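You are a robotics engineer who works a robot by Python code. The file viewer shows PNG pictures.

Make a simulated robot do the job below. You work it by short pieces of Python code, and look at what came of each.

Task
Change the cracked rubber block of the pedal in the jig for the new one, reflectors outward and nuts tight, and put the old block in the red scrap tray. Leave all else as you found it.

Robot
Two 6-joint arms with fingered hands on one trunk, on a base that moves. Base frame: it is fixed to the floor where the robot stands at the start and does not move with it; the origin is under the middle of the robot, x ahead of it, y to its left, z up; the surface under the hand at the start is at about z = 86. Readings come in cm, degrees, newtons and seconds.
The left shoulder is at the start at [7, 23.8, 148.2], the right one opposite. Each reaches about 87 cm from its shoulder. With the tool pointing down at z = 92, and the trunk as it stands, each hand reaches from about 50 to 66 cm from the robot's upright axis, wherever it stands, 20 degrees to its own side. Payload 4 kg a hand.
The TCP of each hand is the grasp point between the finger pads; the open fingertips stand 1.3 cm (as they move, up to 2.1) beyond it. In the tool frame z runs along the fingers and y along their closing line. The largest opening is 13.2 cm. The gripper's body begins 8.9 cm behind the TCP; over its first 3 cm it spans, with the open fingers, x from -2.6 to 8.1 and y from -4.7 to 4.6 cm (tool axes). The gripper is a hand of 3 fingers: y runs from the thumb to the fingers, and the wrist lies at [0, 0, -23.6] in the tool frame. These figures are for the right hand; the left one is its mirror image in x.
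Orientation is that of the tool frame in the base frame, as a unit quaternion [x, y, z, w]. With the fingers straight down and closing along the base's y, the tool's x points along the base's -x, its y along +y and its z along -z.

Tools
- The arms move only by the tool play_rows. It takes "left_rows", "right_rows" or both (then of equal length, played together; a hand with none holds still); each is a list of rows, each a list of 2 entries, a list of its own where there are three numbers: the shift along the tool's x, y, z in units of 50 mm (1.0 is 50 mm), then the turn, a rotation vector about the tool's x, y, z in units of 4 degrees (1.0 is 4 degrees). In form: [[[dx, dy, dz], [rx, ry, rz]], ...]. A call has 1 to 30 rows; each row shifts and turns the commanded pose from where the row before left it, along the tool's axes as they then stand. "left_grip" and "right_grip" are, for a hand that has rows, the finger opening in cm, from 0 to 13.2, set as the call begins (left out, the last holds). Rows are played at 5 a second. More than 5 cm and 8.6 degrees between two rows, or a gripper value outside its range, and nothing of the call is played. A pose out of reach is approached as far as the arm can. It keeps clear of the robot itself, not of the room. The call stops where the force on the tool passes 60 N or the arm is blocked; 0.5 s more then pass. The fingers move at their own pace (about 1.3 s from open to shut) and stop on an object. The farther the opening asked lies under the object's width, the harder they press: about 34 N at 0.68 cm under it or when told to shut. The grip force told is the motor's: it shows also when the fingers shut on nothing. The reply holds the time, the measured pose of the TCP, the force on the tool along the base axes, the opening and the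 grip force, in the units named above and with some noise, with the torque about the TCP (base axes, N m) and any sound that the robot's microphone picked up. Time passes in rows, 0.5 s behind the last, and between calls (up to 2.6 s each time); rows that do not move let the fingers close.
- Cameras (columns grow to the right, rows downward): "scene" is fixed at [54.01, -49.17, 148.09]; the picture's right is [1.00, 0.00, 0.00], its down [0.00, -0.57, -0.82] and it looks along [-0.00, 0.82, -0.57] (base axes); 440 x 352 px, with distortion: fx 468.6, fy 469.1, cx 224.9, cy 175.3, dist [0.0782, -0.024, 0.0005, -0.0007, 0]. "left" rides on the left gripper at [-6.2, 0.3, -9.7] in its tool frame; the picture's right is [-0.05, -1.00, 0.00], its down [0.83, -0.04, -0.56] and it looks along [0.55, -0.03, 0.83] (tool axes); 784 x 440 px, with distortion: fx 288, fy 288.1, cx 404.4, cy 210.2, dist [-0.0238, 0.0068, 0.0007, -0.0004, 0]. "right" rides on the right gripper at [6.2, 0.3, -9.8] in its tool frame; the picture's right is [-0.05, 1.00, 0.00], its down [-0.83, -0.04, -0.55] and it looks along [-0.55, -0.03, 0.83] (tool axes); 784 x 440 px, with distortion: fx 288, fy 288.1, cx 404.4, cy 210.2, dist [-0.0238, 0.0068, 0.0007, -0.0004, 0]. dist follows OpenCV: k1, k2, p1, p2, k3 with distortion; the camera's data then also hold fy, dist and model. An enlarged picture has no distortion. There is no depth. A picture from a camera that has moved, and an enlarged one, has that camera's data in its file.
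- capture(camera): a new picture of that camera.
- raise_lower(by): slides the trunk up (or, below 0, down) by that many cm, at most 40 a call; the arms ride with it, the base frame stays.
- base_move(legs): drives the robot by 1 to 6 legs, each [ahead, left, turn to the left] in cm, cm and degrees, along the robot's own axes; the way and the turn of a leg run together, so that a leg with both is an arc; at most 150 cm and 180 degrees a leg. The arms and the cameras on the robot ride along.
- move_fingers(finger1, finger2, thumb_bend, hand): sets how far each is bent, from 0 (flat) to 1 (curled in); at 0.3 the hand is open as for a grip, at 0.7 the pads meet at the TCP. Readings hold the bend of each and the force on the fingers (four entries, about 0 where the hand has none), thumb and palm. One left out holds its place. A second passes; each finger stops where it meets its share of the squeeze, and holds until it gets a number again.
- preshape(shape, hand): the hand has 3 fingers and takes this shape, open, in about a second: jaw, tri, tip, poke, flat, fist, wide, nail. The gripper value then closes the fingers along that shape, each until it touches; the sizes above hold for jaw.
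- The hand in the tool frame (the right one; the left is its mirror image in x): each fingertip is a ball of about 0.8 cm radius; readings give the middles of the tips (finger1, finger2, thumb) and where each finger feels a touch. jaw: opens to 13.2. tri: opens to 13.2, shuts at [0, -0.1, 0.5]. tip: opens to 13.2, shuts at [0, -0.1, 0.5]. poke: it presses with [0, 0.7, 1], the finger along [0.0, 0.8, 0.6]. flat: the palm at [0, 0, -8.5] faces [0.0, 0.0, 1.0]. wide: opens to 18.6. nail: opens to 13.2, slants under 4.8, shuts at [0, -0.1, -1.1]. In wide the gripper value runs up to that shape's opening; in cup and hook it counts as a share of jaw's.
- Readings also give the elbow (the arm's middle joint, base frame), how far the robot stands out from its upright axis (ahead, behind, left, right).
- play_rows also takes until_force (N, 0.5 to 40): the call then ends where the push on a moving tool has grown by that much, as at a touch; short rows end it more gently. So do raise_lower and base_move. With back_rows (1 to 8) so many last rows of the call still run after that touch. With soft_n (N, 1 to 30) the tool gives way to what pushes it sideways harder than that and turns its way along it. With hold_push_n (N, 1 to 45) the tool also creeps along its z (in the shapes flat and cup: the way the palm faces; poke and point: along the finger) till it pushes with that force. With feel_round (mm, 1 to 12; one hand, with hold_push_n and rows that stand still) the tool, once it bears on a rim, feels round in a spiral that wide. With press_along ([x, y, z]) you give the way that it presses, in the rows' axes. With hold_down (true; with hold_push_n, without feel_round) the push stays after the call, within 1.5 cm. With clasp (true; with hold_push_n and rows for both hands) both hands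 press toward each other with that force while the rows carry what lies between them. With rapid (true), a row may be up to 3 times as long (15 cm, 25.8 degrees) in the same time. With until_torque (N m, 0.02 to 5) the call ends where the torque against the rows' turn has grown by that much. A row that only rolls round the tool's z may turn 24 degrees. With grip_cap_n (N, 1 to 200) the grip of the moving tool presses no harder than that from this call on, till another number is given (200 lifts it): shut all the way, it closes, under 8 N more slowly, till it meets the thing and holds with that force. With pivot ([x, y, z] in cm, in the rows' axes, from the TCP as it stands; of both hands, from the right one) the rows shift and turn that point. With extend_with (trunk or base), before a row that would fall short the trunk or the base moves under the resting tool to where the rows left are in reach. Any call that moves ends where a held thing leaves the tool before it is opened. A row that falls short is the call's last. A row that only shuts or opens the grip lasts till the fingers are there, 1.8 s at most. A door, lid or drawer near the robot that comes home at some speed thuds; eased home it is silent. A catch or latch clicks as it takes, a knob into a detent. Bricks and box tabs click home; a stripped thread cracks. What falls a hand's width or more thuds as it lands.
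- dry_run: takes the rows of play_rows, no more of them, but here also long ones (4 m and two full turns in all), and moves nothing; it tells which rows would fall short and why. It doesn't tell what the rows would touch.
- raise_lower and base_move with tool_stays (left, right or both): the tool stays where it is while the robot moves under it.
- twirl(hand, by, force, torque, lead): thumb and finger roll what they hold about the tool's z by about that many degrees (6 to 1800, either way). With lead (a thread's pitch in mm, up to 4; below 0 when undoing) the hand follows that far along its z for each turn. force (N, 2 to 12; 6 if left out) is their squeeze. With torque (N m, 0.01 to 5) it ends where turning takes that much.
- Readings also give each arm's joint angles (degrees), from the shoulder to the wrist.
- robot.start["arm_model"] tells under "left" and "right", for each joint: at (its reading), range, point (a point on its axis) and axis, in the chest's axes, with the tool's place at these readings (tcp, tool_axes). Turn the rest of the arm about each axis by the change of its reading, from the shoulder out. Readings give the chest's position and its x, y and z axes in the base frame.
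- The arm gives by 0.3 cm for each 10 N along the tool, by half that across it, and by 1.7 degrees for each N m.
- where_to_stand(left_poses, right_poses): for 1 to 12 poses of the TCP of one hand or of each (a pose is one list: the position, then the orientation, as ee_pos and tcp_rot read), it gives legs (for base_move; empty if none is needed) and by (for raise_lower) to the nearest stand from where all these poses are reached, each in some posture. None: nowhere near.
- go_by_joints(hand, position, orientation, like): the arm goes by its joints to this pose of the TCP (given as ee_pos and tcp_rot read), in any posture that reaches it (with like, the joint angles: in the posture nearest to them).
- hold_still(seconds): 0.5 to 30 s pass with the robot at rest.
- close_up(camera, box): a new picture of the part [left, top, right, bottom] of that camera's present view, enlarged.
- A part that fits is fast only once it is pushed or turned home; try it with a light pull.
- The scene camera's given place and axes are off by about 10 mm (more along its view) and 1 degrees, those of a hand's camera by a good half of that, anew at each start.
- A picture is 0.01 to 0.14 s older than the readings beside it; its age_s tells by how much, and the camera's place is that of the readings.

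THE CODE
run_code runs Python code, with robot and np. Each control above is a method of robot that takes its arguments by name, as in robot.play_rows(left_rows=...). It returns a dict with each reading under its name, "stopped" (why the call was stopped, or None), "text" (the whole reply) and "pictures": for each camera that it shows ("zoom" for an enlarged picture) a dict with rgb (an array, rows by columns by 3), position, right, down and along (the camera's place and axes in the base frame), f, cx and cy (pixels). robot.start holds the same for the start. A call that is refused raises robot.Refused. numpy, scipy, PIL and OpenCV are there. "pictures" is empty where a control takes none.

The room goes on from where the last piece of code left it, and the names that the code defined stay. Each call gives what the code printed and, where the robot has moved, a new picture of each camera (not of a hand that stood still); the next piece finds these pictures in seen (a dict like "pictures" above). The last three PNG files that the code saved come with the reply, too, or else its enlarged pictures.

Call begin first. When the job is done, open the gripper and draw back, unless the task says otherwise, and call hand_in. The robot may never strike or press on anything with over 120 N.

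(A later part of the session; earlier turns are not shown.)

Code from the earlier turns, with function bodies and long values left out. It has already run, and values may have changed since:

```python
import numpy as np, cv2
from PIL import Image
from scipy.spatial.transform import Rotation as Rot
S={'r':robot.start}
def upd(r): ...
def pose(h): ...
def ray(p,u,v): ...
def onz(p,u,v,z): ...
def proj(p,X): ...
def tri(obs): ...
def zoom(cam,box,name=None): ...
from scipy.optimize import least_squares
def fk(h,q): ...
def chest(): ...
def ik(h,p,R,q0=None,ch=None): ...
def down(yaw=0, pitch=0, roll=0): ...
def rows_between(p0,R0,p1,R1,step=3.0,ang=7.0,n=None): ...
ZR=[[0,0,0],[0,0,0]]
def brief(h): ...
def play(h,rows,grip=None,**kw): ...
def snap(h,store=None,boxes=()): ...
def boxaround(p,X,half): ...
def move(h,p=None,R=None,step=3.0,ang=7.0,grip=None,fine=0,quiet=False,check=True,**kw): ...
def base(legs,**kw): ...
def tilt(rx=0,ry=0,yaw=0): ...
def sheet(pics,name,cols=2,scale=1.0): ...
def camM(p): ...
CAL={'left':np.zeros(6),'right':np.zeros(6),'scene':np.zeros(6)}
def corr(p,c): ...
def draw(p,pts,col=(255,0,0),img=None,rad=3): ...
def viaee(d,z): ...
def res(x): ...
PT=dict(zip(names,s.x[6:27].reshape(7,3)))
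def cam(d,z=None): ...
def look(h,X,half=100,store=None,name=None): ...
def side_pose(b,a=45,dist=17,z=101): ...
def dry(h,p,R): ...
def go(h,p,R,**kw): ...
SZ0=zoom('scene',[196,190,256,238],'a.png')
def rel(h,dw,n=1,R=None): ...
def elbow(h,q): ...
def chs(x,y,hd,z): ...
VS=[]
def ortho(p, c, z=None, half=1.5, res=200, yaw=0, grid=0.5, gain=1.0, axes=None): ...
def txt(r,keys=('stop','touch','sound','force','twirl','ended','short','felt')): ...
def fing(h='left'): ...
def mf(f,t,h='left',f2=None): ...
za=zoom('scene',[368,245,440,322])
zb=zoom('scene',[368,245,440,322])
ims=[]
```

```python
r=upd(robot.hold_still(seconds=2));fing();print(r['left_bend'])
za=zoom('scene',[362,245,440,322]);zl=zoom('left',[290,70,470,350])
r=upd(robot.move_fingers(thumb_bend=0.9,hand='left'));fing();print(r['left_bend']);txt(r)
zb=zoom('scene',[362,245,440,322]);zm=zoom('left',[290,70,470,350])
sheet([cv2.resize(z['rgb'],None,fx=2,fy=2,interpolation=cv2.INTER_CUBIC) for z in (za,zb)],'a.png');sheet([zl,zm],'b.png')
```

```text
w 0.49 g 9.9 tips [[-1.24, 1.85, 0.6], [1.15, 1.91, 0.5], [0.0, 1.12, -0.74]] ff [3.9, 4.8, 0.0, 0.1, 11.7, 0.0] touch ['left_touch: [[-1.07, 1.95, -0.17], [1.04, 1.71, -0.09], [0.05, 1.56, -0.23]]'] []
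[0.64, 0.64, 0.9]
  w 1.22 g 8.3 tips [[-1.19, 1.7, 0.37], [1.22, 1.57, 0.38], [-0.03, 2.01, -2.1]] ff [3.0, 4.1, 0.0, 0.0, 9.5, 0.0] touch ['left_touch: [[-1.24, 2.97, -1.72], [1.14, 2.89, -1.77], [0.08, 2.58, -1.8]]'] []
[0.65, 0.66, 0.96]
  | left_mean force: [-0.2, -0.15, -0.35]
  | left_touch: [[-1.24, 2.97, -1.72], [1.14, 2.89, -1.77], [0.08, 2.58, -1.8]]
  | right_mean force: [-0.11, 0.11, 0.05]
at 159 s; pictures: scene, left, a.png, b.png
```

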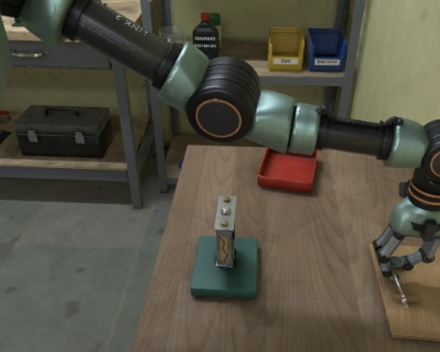

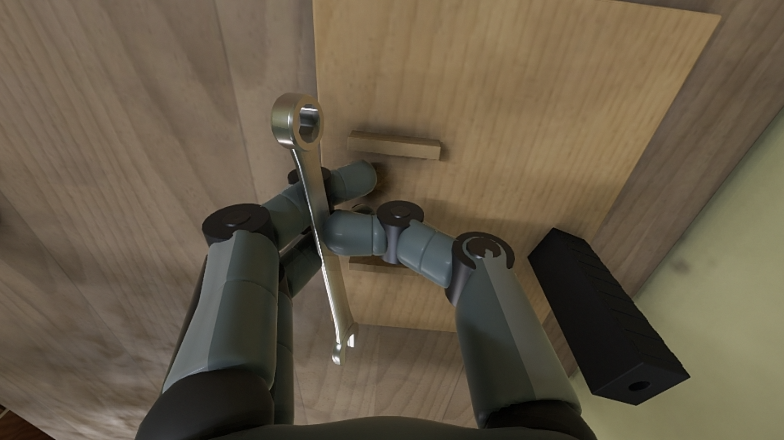

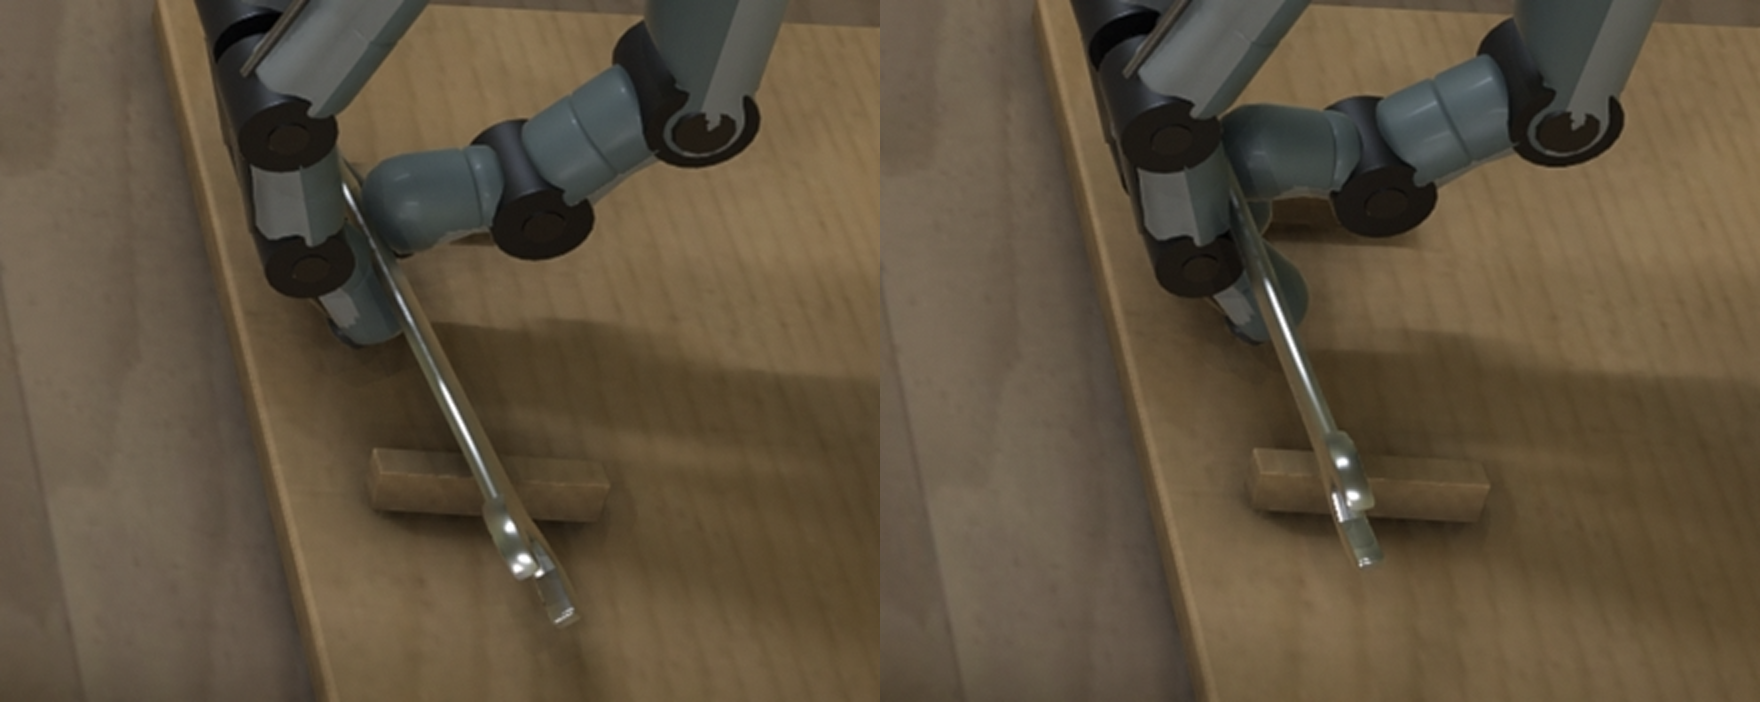

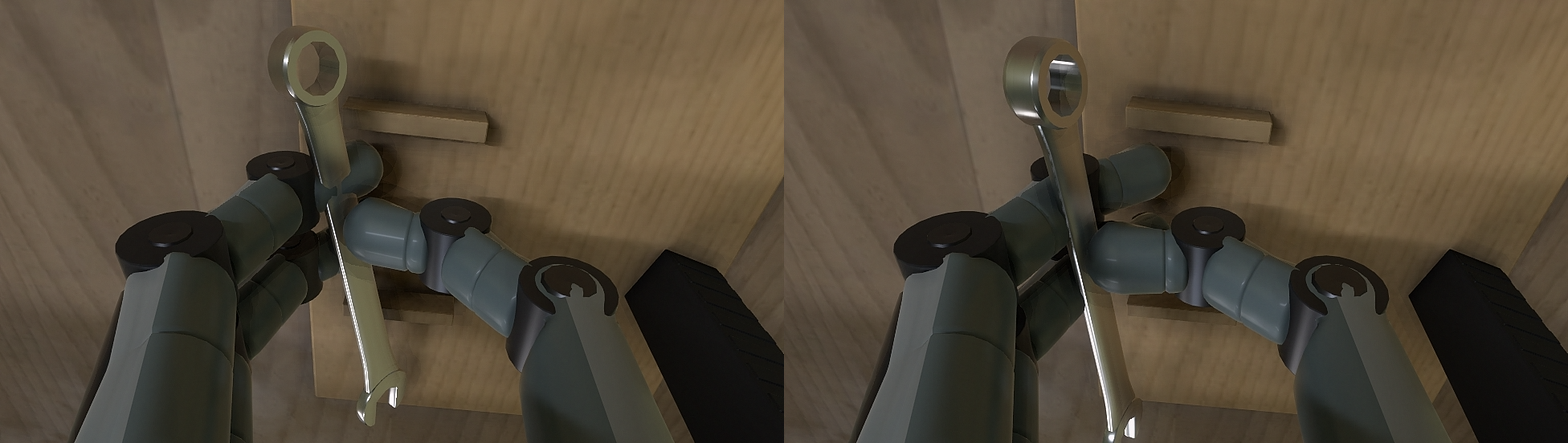

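```python
A=[];B=[]
for b in (0.68,0.71):
    r=upd(robot.move_fingers(finger1=b,finger2=b,hand='left'));print(b,r['left_bend']);fing()
    A.append(zoom('scene',[362,245,440,322]));B.append(zoom('left',[270,70,470,370]))
sheet([cv2.resize(z['rgb'],None,fx=2,fy=2,interpolation=cv2.INTER_CUBIC) for z in A],'a.png');sheet(B,'b.png')
```

```text
0.68 [0.66, 0.65, 0.88]
  w 1.88 g 0.8 tips [[-1.23, 1.43, 0.39], [1.12, 1.51, 0.42], [0.04, 1.59, -2.66]] ff [0.1, 0.0, 0.0, 0.0, 1.2, 0.1] touch ['left_touch: [-, -, [0.44, 2.39, -2.48]]'] []
0.71 [0.71, 0.71, 0.89]
  w 2.62 g 0.1 tips [[-1.16, 0.6, 0.42], [1.21, 0.53, 0.48], [0.05, 1.78, -3.33]] ff [0.0, 0.0, 0.0, 0.0, 0.2, 0.1] touch [] []
at 162 s; pictures: scene, left, a.png, b.png
```

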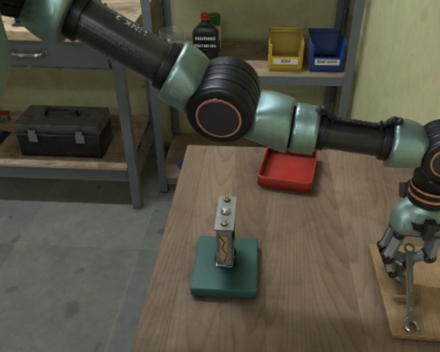

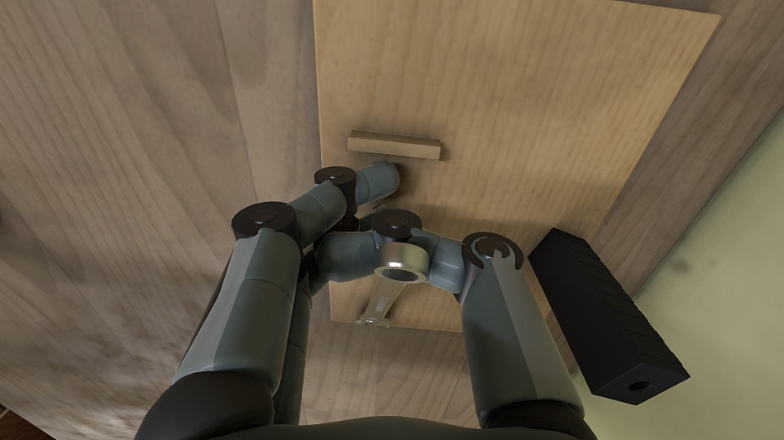

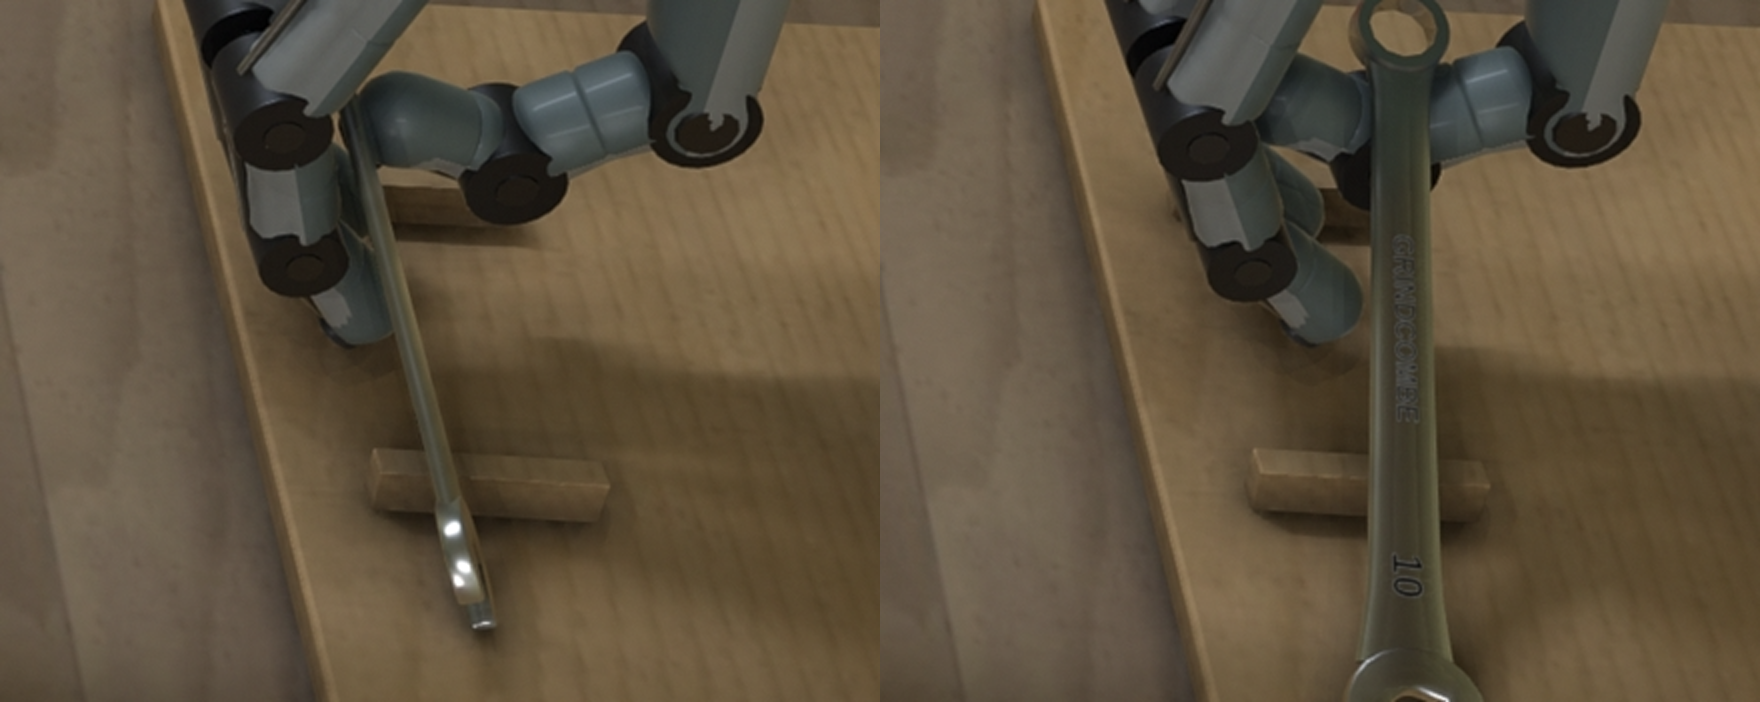

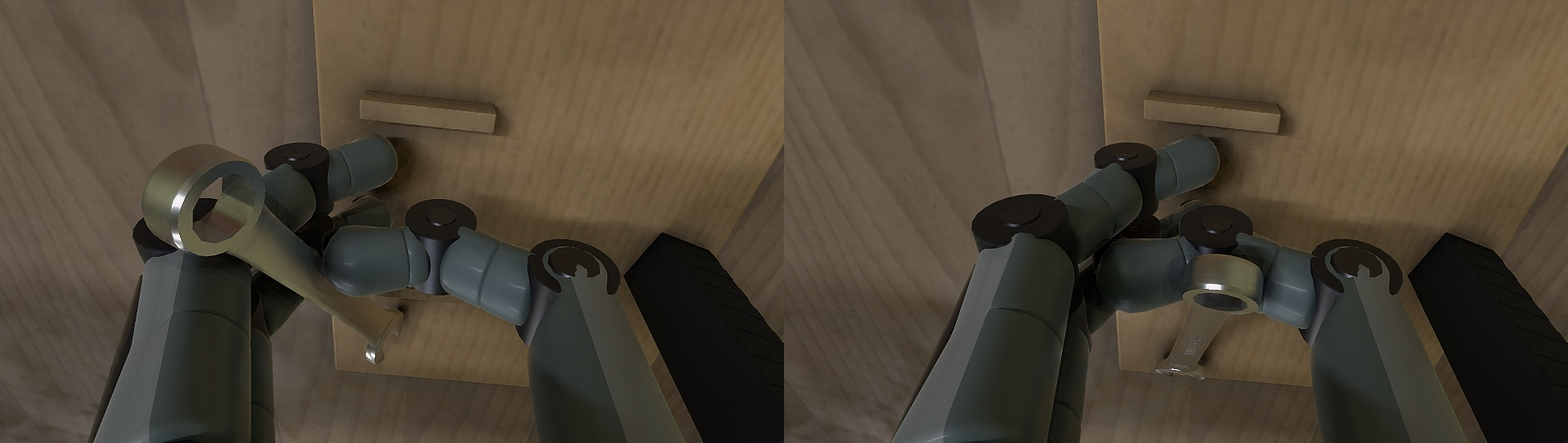

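```python
e_lat=Rot.from_euler('z',-6,degrees=True).apply([1,0,0]);e_s=Rot.from_euler('z',-6,degrees=True).apply([0,-1,0])
def SP(s,l,z): return np.array([84,5.5,0])+s*e_s+l*e_lat+[0,0,z]
so=[(SZ0,PT[n],uv) for n,uv in dict(A=(295,47),B=(274,295),C=(134,290),D=(167,42),RG=(228,45),RC=(207,218),CAP=(217,131)).items()]
so+=[(A[0],SP(2.49,-2.42,87.87),(373/2,449/2)),(A[0],SP(3.08,-2.42,87.87),(380/2,477/2)),(A[0],SP(2.49,1.5,87.87),(601/2,457/2)),(A[0],SP(3.08,1.5,87.87),(610/2,485/2))]
def res(c): return np.r_[np.concatenate([(proj(corr(p,c),X)[0]-uv)/1.5 for p,X,uv in so]),c/np.array([1,1,2,1,1,1])]
s=least_squares(res,np.zeros(6));CAL['scene']=s.x;print(s.x.round(2),(s.fun[:-6]*1.5).round(1))
def sz(box,name=None): return corr(zoom('scene',box,name),CAL['scene'])
zs=sz([350,230,440,345]);Image.fromarray(cv2.resize(zs['rgb'],None,fx=2,fy=2,interpolation=cv2.INTER_CUBIC)).save('a.png')
d=snap('left');d['z'].append(zoom('left',[320,200,480,340],'b.png'))
```

```text
[-0.64  1.07  1.2   0.48  0.82  0.25] [-0.1 -1.4 -0.9 -0.1 -1.  -2.   0.3 -0.8 -0.3  1.4  1.3  2.   0.4  1.4
  0.5 -1.8  0.3 -3.   0.   2.6 -0.4  1.5]
at 162 s; pictures: scene, a.png, b.png
```

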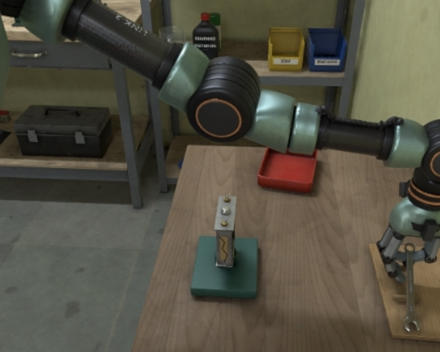

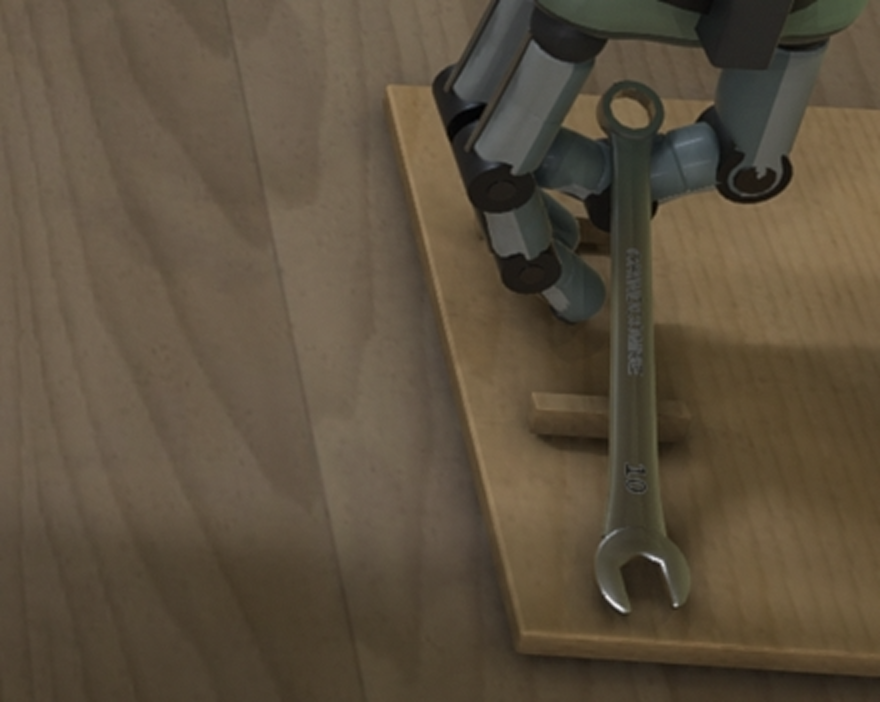

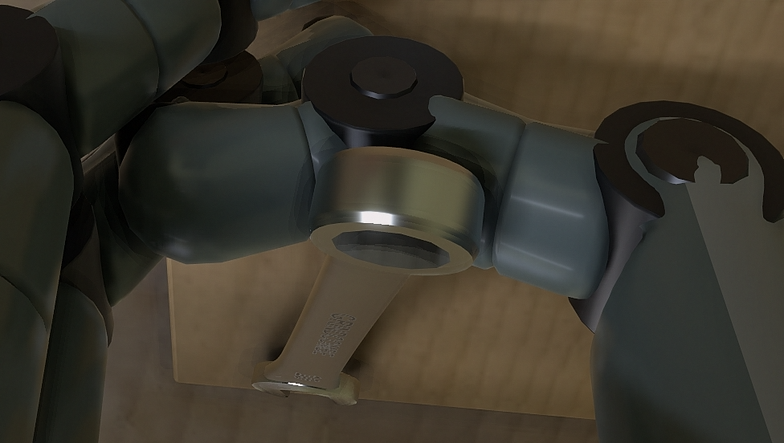

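```python
c=cam(d,0)
for n,a,b in (('ring top',(633/2,108/2),(391,250)),('zero',(637/2,487/2),(307,380)),('G',(633/2,256/2),(337,318))):
    print(n,tri([(zs,*a),(c,*b)]))
print('prongs',onz(zs,624/2,612/2,87.2),onz(zs,677/2,606/2,87.2),'board corner',onz(zs,517/2,632/2,86.9))
p,R=pose('left');print(p,R.apply(S['r']['left_fingertips'])+p)
```

```text
ring top (array([84.3690344 ,  8.00686741, 93.4923248 ]), [0.06, 0.06])
zero (array([82.63036624, -0.64688502, 88.72959961]), [0.05, 0.05])
G (array([83.62286868,  4.56116924, 91.5053463 ]), [0.02, 0.02])
prongs [81.74371901 -3.2167982  87.2       ] [83.11245324 -3.04897043 87.2       ] board corner [79.05835319 -3.55584732 86.9       ]
[84.12  7.26 88.84] [[83.4307582   8.50009712 88.41844943]
 [83.48759847  6.04505776 88.46147173]
 [82.37628871  7.43879284 92.28836252]]
at 162 s; pictures: none, as the robot has not moved
```

```python
ims=[]
for f,t in ((0.68,0.86),(0.68,0.82),(0.68,0.78),(0.68,0.74),(0.68,0.71),(0.67,0.68)):
    r=mf(f,t);ims.append(sz([362,235,440,345]))
sheet([i['rgb'][:,60:380] for i in ims],'a.png',6)
```

```text
0.68 0.86 [0.67, 0.67, 0.92] p [84.12, 7.26, 88.84] F [0.0, 0.0, 0.1]
  w 1.3 g 0.0 tips [[-1.15, 1.25, 0.67], [1.16, 1.23, 0.43], [-0.02, 1.68, -1.97]] ff [0.0, 0.0, 0.0, 0.1, 0.1, 0.1] touch [] []
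0.68 0.82 [0.68, 0.68, 0.87] p [84.12, 7.25, 88.84] F [0.1, 0.0, 0.6]
  w 0.96 g 0.0 tips [[-1.18, 1.27, 0.48], [1.16, 1.23, 0.43], [0.05, 1.23, -1.57]] ff [0.0, 0.0, 0.0, 0.0, 0.1, 0.0] touch [] []
0.68 0.78 [0.68, 0.68, 0.79] p [84.12, 7.26, 88.84] F [0.3, 0.6, -0.3]
  w 0.31 g 0.6 tips [[-1.18, 1.27, 0.48], [1.16, 1.23, 0.43], [0.01, 0.68, -0.72]] ff [0.1, 0.0, 0.0, 0.1, 0.2, 0.0] touch [] []
0.68 0.74 [0.68, 0.68, 0.73] p [84.12, 7.25, 88.84] F [-0.7, -0.3, -0.6]
  w 0.4 g 0.3 tips [[-1.18, 1.27, 0.48], [1.23, 1.11, 0.37], [-0.04, -0.33, 0.1]] ff [0.0, 0.1, 0.0, 0.1, 0.2, 0.0] touch [] []
0.68 0.71 [0.68, 0.68, 0.7] p [84.12, 7.25, 88.84] F [1.0, 0.2, -0.1]
  w 0.69 g 0.3 tips [[-1.18, 1.27, 0.48], [1.23, 1.11, 0.37], [0.05, -0.72, 0.26]] ff [0.0, 0.1, 0.0, 0.0, 0.0, 0.1] touch [] []
0.67 0.68 [0.67, 0.67, 0.68] p [84.12, 7.25, 88.84] F [-0.4, -1.0, 0.1]
  w 1.27 g 0.8 tips [[-1.21, 1.32, 0.53], [1.25, 1.3, 0.55], [-0.06, -1.25, 0.39]] ff [0.0, 0.2, 0.0, 0.0, 0.1, 0.0] touch [] []
at 170 s; pictures: scene, left, a.png
```

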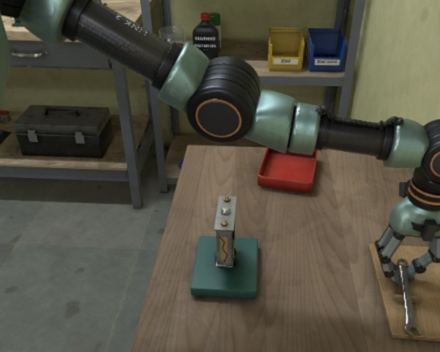

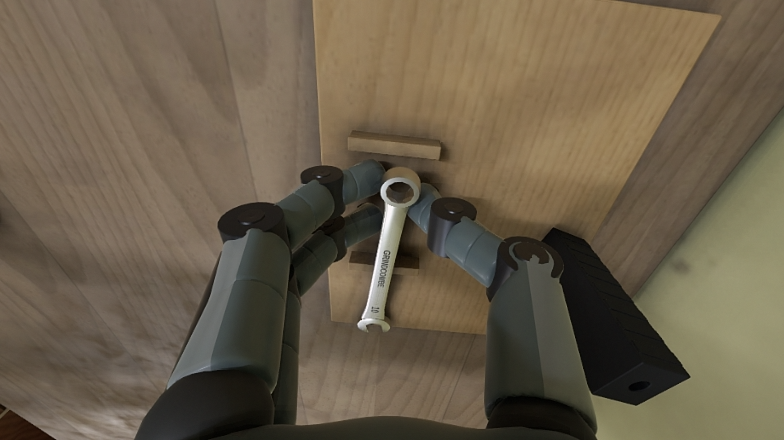

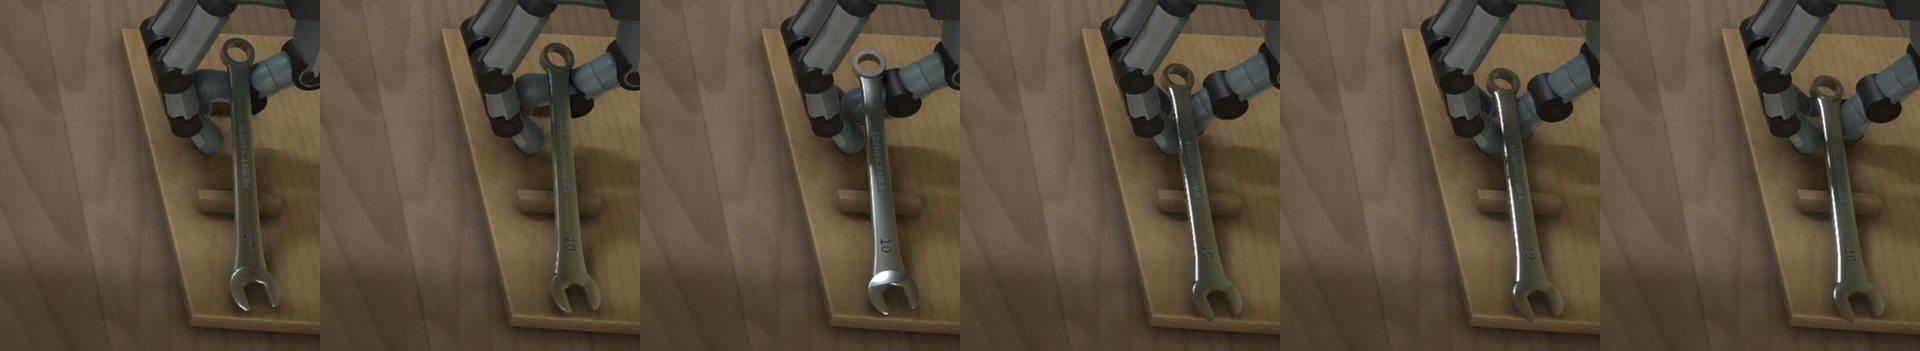

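```python
zs=sz([362,240,440,345]);Image.fromarray(cv2.resize(zs['rgb'],None,fx=2,fy=2,interpolation=cv2.INTER_CUBIC)).save('a.png')
d=snap('left');d['z'].append(zoom('left',[290,150,490,345],'b.png'))
```

```text
at 170 s; pictures: scene, a.png, b.png
```

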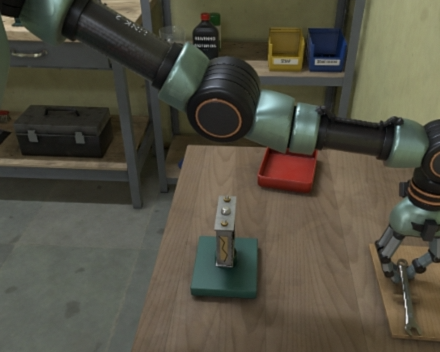

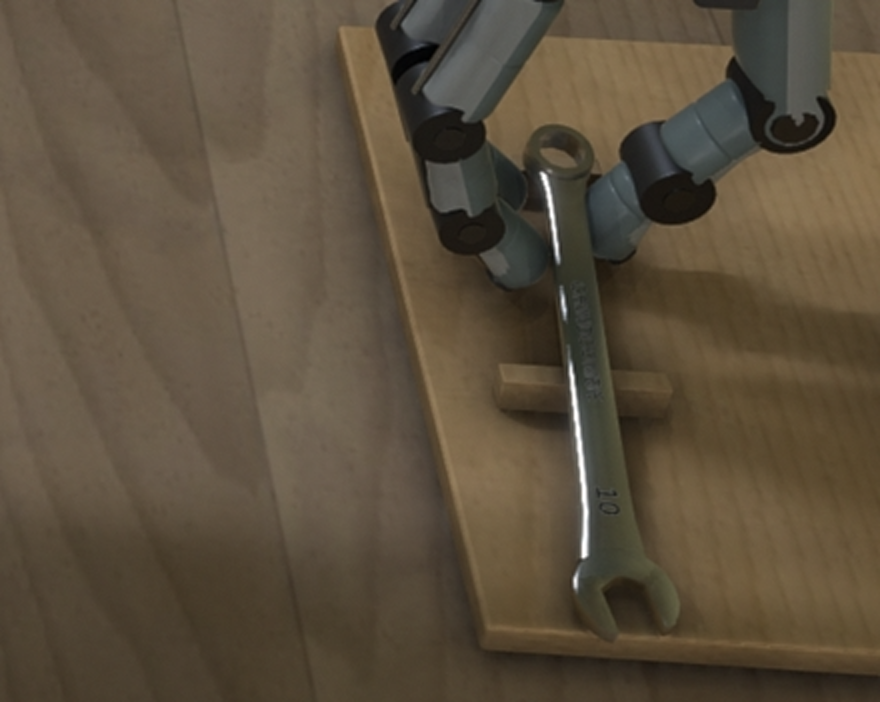

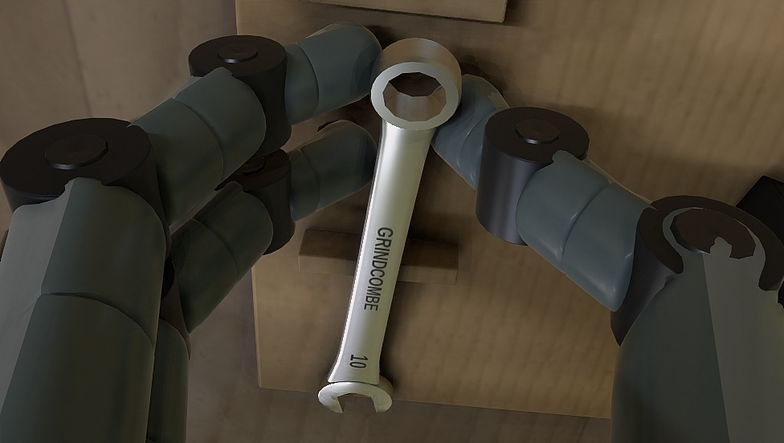

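```python
ims=[]
for f,t in ((0.66,0.665),(0.65,0.65),(0.63,0.63)):
    r=mf(f,t);ims.append(sz([362,240,440,345]))
sheet([i['rgb'][:,60:380] for i in ims],'a.png',6)
zs=ims[-1];Image.fromarray(cv2.resize(zs['rgb'],None,fx=2,fy=2,interpolation=cv2.INTER_CUBIC)).save('c.png')
d=snap('left');d['z'].append(zoom('left',[290,130,490,345],'b.png'))
```

```text
0.66 0.665 [0.66, 0.66, 0.67] p [84.12, 7.25, 88.85] F [0.3, 0.5, -0.8]
  w 1.73 g 0.0 tips [[-1.22, 1.43, 0.5], [1.28, 1.43, 0.63], [-0.01, -1.55, 0.39]] ff [0.1, 0.1, 0.0, 0.0, 0.0, 0.0] touch [] []
0.65 0.65 [0.65, 0.65, 0.65] p [84.12, 7.25, 88.85] F [-0.2, 0.6, 1.1]
  w 2.12 g 0.1 tips [[-1.17, 1.54, 0.52], [1.18, 1.56, 0.61], [0.04, -1.67, 0.39]] ff [0.0, 0.0, 0.0, 0.1, 0.1, 0.0] touch [] []
0.63 0.63 [0.63, 0.63, 0.64] p [84.12, 7.25, 88.85] F [0.2, -0.2, -0.6]
  w 2.63 g 0.0 tips [[-1.2, 1.94, 0.6], [1.15, 1.93, 0.59], [-0.01, -2.01, 0.4]] ff [0.0, 0.0, 0.0, 0.0, 0.1, 0.1] touch [] []
at 174 s; pictures: scene, left, a.png, c.png, b.png
```

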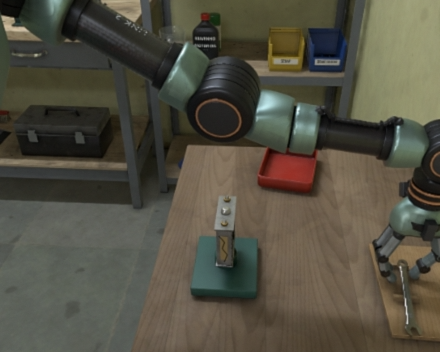

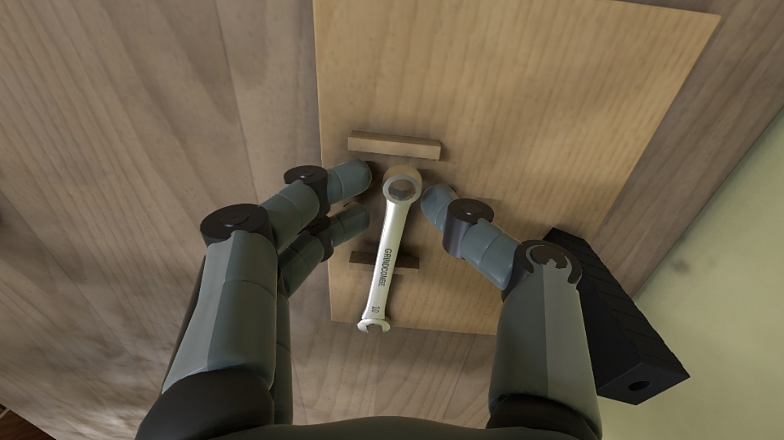

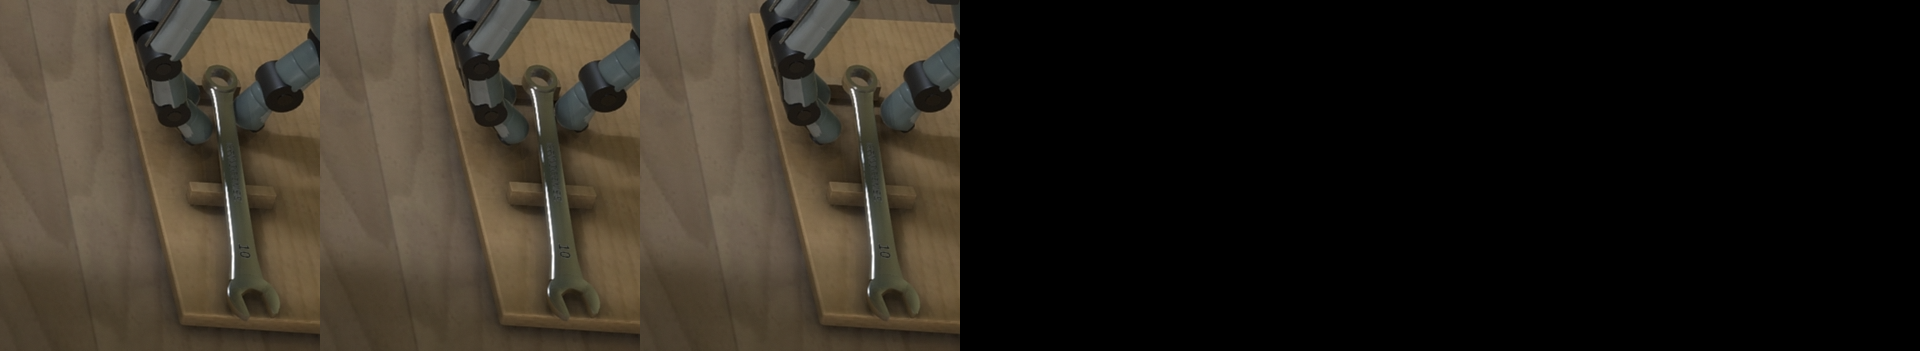

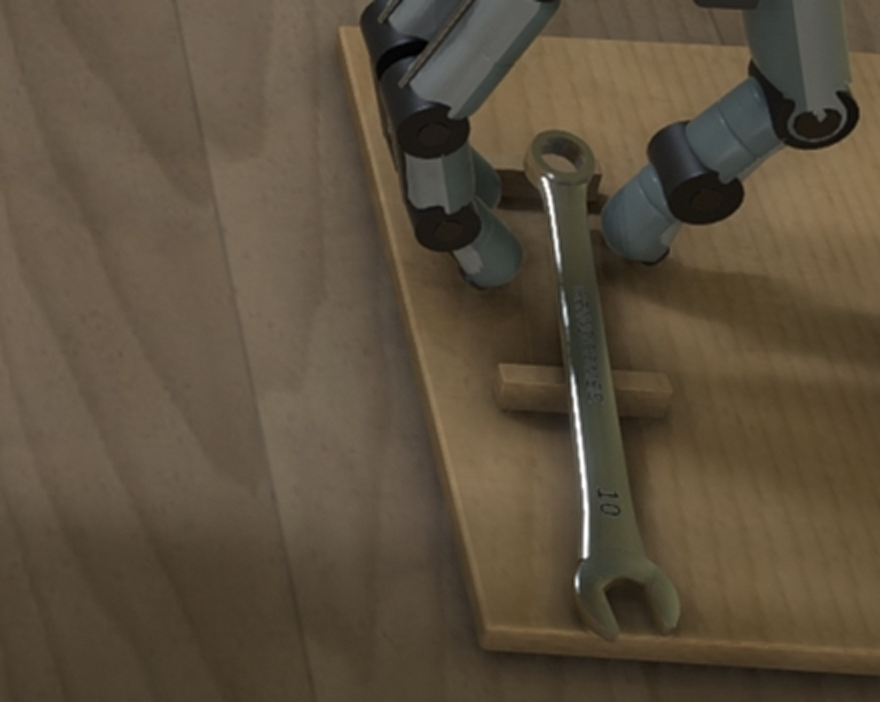

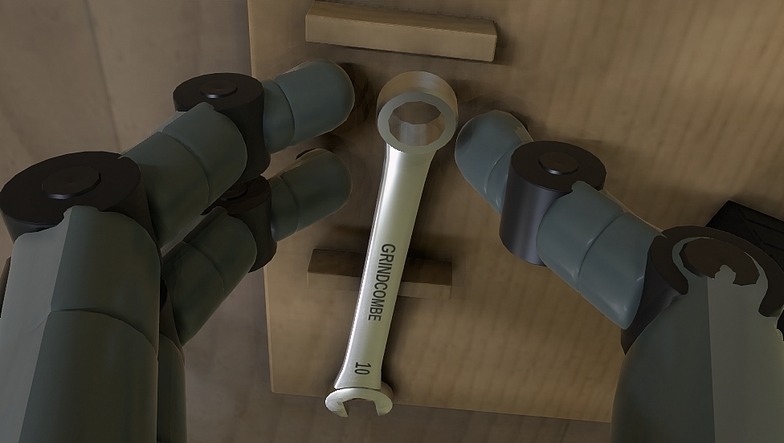

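```python
cA,cB,cJ=cam(VS[0],1),cam(VS[1],1),cam(VS[2],0)
ring=onz(cam(VS[0],0),359.5,135,88.47)
F_A=dict(ring=ring,G=onz(cA,381,191,88.25),E=onz(cA,376,281,88.25),zero=onz(cA,371,355,88.25))
F_B=dict(G=onz(cB,387,155,88.25),E=onz(cB,380,251,88.25),zero=onz(cB,373,328,88.25))
F_J=dict(zero=onz(cJ,382,47,88.25),inL=onz(cJ,330,209,88.3),inR=onz(cJ,424,193,88.3),tipL=onz(cJ,341,284,88.3),tipR=onz(cJ,441,265,88.3),throat=onz(cJ,378,181,88.3))
sv=F_A['zero']-F_A['ring'];sv[2]=0;sv/=np.linalg.norm(sv);lv=np.cross([0,0,1],sv);print(np.degrees(np.arctan2(sv[1],sv[0])))
def loc(X,o): return np.array([(X-o)@sv,(X-o)@lv,X[2]-88.06])
SPM={k:loc(v,F_A['ring']) for k,v in F_A.items()}
oj=F_J['zero']-(F_A['zero']-F_A['ring'])
SPM.update({k:loc(v,oj) for k,v in F_J.items() if k!='zero'})
for k,v in SPM.items(): print(k,v.round(3))
print({k:loc(v,oj).round(2) for k,v in F_B.items()})
Image.fromarray(ortho(cJ,oj+12*sv,88.3,half=(2,1.5),res=250,yaw=np.degrees(np.arctan2(sv[1],sv[0]))+90,gain=1.3)).save('a.png')
def fitpose(obs,R0,t0,sig=1.5,prior=None):
    def f(x):
        R=Rot.from_rotvec(x[3:])*R0;t=t0+x[:3]
        o=[(proj(c,R.apply(SPM[n] if isinstance(n,str) else n)+t)[0]-uv)/sig for c,n,uv in obs]
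        o.append(x/np.array([3,3,3,.5,.5,.5]) if prior is None else x/prior)
        return np.concatenate(o)
    s=least_squares(f,np.zeros(6));print('res',(s.fun[:-6]*sig).round(1))
    return Rot.from_rotvec(s.x[3:])*R0,t0+s.x[:3]
c=cam(d,0)
obs=[(c,'ring',(416,121)),(c,'G',(385,249)),(c,'E',(374,318)),(c,'zero',(363,371)),(c,'tipL',(345,417)),(c,'tipR',(380,415)),
(zs,'ring',(564/2,154/2)),(zs,'zero',(610/2,511/2)),(zs,'tipL',(613/2,634/2)),(zs,'tipR',(667/2,626/2)),(zs,'throat',(627/2,578/2))]
Rs,ts=fitpose(obs,Rot.from_euler('zy',[0,0])*Rot.from_euler('z',-99,degrees=True),np.array([84.3,8,89.2]))
print(ts,Rs.as_euler('ZYX',degrees=True))
```

```text
-95.87320164574935
ring [0.   0.   0.41]
G [3.947 0.025 0.19 ]
E [7.016 0.03  0.19 ]
zero [9.954 0.    0.19 ]
inL [11.99 -0.42  0.24]
inR [11.696  0.581  0.24 ]
tipL [13.004 -0.241  0.24 ]
tipR [12.649  0.852  0.24 ]
throat [11.581  0.074  0.24 ]
{'G': array([ 4.01, -0.02,  0.19]), 'E': array([6.99, 0.  , 0.19]), 'zero': array([ 9.91, -0.02,  0.19])}
res [-1.9  3.2  3.4 -3.2 -0.5 -0.7 -1.8 -0.1 -0.3 -0.3 -2.2 -0.7  0.1  1.9
  1.3  0.6  3.5 -1.8  0.5 -1.  -0.5 -1.4]
[84.28982203  8.65928307 88.93556993] [-99.63614399   8.0907404   -3.44211514]
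at 174 s; pictures: a.png
```

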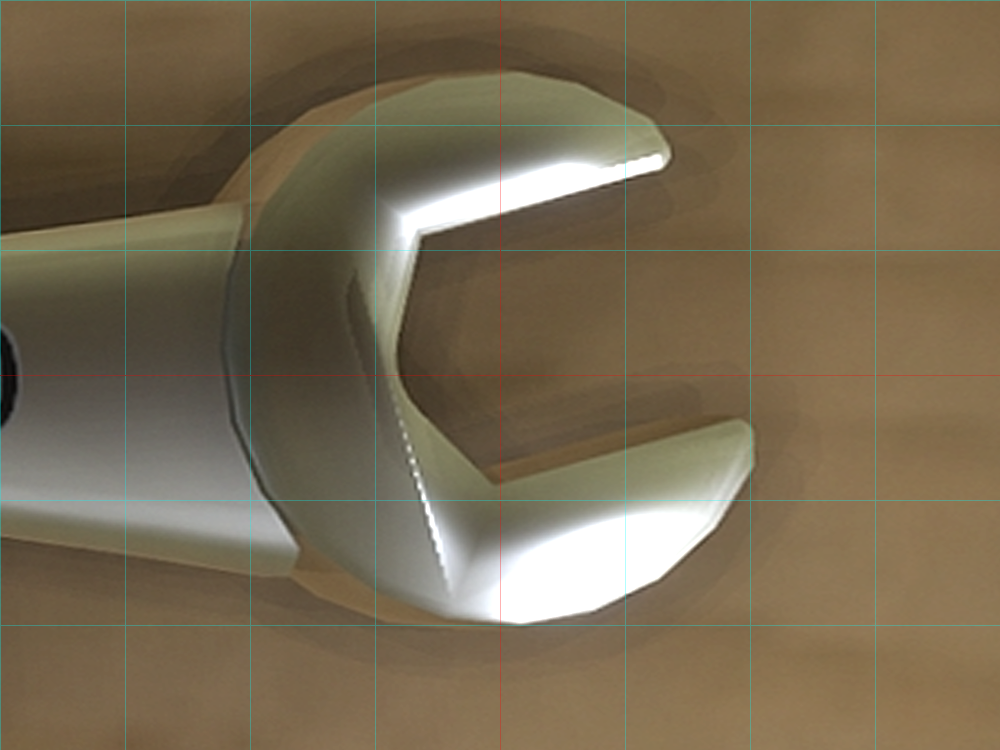

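```python
SPM['nut']=np.array([12.14,0.15,0.0])
al=np.radians(23)
Msp=np.array([[np.cos(al),-np.sin(al),0],[-np.sin(al),-np.cos(al),0],[0,0,-1]]).T
RG_=Rs*Rot.from_matrix(Msp.T);PG_=ts-RG_.apply([0,0.3,0.45])
print(PG_,ik('left',PG_,RG_,q0=[50,15,0,35,10,-87,160]))
r=play('left',rel('left',[0,0,1.5],n=2),grip=3.2)
p,R=pose('left')
go('left',[83,7.5,96],down(-272))
for yw in (-190,-100,-20,55): go('left',[83,7.5,96],down(yw),ang=8,quiet=True)
go('left',PG_-RG_.apply([0,0,3.5]),RG_,fine=1,grip=3.4)
d=snap('left');d['z'].append(zoom('left',[290,110,510,345],'b.png'))
zs=sz([362,240,440,345],'a.png')
print(proj(cam(d,0),Rs.apply(np.array([SPM[k] for k in ('ring','G','E','zero','tipL','tipR')]))+ts).round(0))
```

```text
[84.55860501  8.43417682 89.34737435] (array([ 57.79720032,  13.17629043,   0.        ,  21.48956551,
        -0.87056947, -83.97244323, 160.87655094]), 1.7020309127691175e-12)
left p [82.85  7.61 95.95] z [ 0.004 -0.004 -1.   ] y [-0.999  0.034 -0.004] F [0.0, 0.2, 0.2] T [0.0, -0.01, 0.02] w 3.02 g 0.1 q [43.3, 18.1, 0.0, 59.4, 13.7, -103.4, -166.7] stop None
left p [84.73  7.91 92.8 ] z [-0.036  0.151 -0.988] y [-0.846  0.522  0.111] F [-0.7, 0.3, -0.4] T [0.01, 0.01, 0.0] w 3.21 g 0.0 q [53.5, 13.5, 0.0, 36.3, 0.0, -94.5, 161.3] stop None
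[[376. 126.]
 [419. 224.]
 [446. 288.]
 [467. 341.]
 [481. 390.]
 [505. 379.]]
at 188 s; pictures: scene, left, b.png, a.png
```

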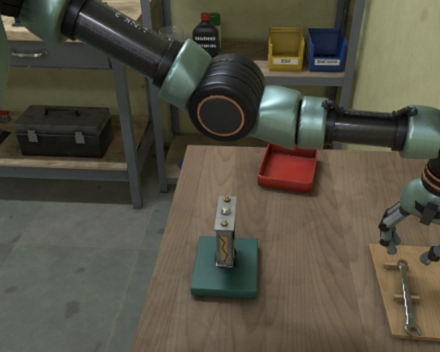

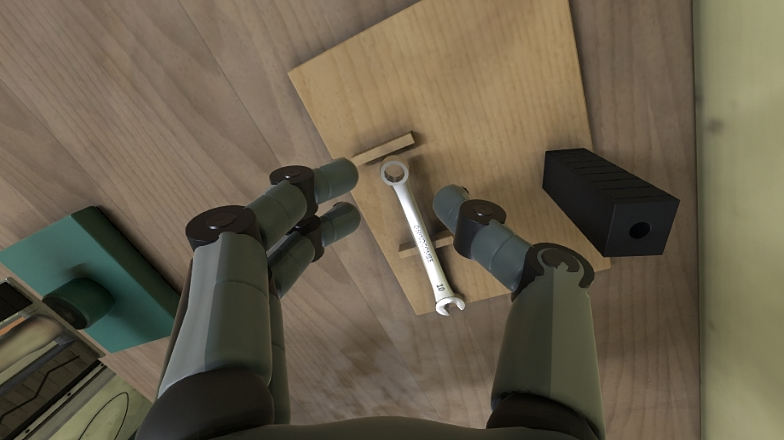

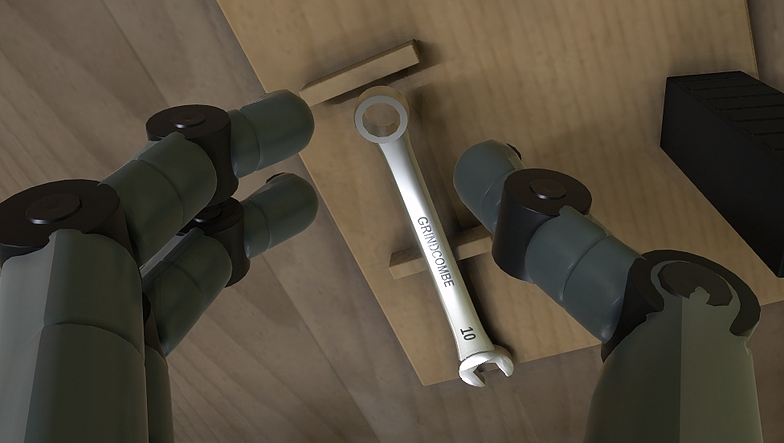

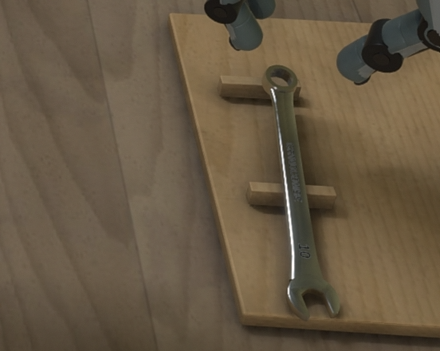

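```python
r=upd(robot.raise_lower(by=-5,tool_stays='left'));brief('left');print(r['chest position'],r['left_elbow'],r['right_elbow'])
go('left',PG_-RG_.apply([0,0,1.6])+[0.05,0.1,0],RG_,fine=1,step=1)
d=snap('left');d['z'].append(zoom('left',[290,110,510,365],'b.png'))
print(proj(cam(d,0),Rs.apply(np.array([SPM[k] for k in ('ring','G','E','zero','tipL','tipR')]))+ts).round(0))
```

```text
left p [84.72  8.02 92.83] z [-0.036  0.151 -0.988] y [-0.846  0.522  0.111] F [0.1, -0.6, -0.5] T [0.04, 0.02, 0.02] w 3.21 g 0.1 q [53.5, 14.2, 0.0, 45.1, 0.4, -103.3, 160.8] stop None
[11.08, -2.91, 130.23] [54.61, 12.01, 114.26] [1.12, -37.78, 100.69]
left p [84.66  8.54 90.89] z [-0.031  0.151 -0.988] y [-0.844  0.526  0.107] F [0.3, -0.5, 0.3] T [0.01, -0.02, 0.01] w 3.21 g 0.0 q [52.5, 14.5, 0.0, 43.2, 0.7, -100.3, 160.6] stop None
[[382. 151.]
 [425. 246.]
 [452. 307.]
 [472. 356.]
 [486. 402.]
 [509. 392.]]
at 192 s; pictures: scene, right, left, b.png
```

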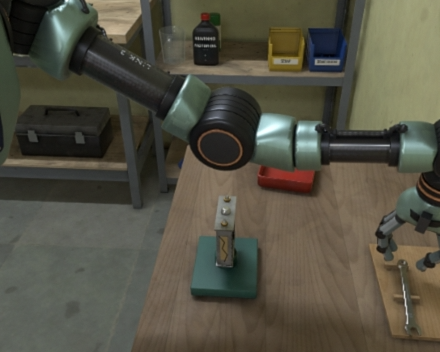

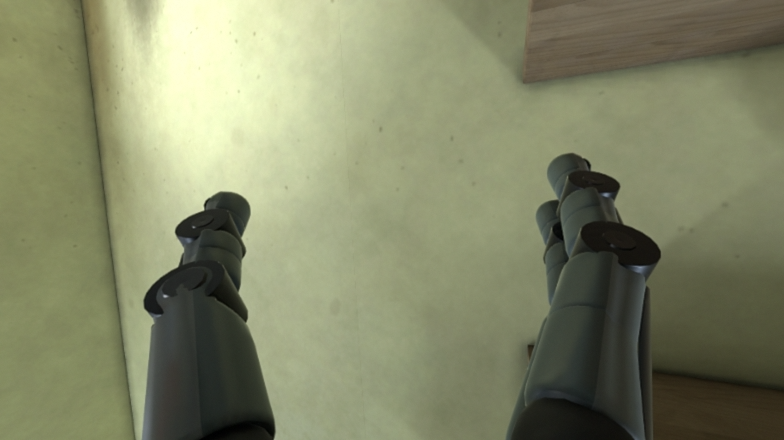

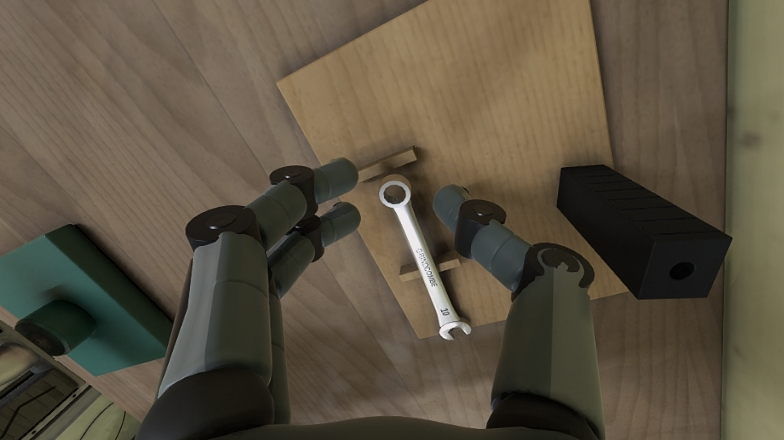

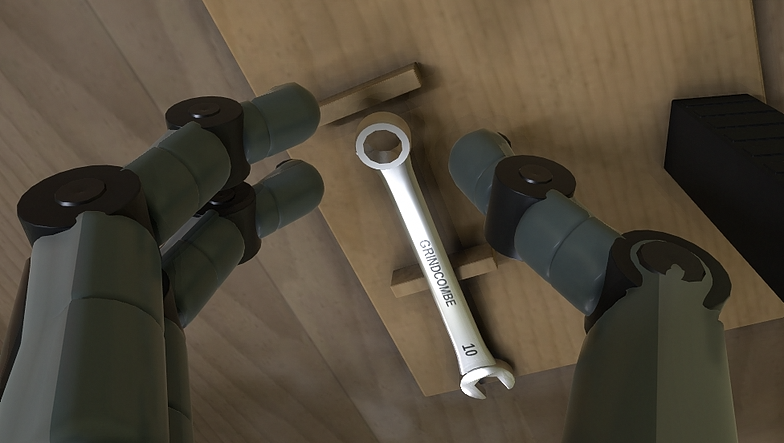

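```python
r=play('left',[[[-0.06/5/4,0,1.6/5/4],[0,0,0]]]*4+[ZR]);brief('left');fing()
r=mf(0.65,0.65)
ims=[zoom('left',[290,140,510,375])]
for b in (0.665,0.68):
    r=mf(b,b);ims.append(zoom('left',[290,140,510,375]))
sheet(ims,'a.png',2)
```

```text
left p [84.47  8.79 89.24] z [-0.032  0.153 -0.988] y [-0.844  0.526  0.109] F [-0.2, -0.4, -0.5] T [-0.01, -0.01, 0.01] w 3.21 g 0.2 q [51.6, 14.6, 0.0, 41.9, 0.9, -98.1, 160.6] stop None
  w 3.21 g 0.2 tips [[-1.1, 2.43, 0.56], [1.2, 2.49, 0.61], [-0.03, -2.62, 0.45]] ff [0.0, 0.0, 0.0, 0.0, 0.1, 0.1] touch [] []
0.65 0.65 [0.65, 0.65, 0.66] p [84.47, 8.79, 89.27] F [1.0, 0.1, 0.2]
  w 2.03 g 0.1 tips [[-1.18, 1.55, 0.61], [1.23, 1.66, 0.63], [0.08, -1.7, 0.46]] ff [0.0, 0.0, 0.0, 0.0, 0.0, 0.0] touch [] []
0.665 0.665 [0.66, 0.66, 0.67] p [84.48, 8.78, 89.27] F [-0.1, -1.2, 0.1]
  w 1.72 g 0.1 tips [[-1.21, 1.48, 0.59], [1.12, 1.48, 0.61], [0.08, -1.57, 0.53]] ff [0.0, 0.0, 0.0, 0.0, 0.1, 0.1] touch [] []
0.68 0.68 [0.68, 0.68, 0.67] p [84.5, 8.83, 89.22] F [-0.2, 0.7, 0.1]
  w 1.2 g 4.9 tips [[-1.2, 1.23, 0.63], [1.18, 1.27, 0.43], [-0.04, -1.29, 0.45]] ff [0.0, 4.8, 0.0, 0.0, 4.9, 0.0] touch ['left_touch: [-, [0.88, 0.72, 0.55], [0.32, -0.6, 0.38]]'] []
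at 196 s; pictures: scene, left, a.png
```

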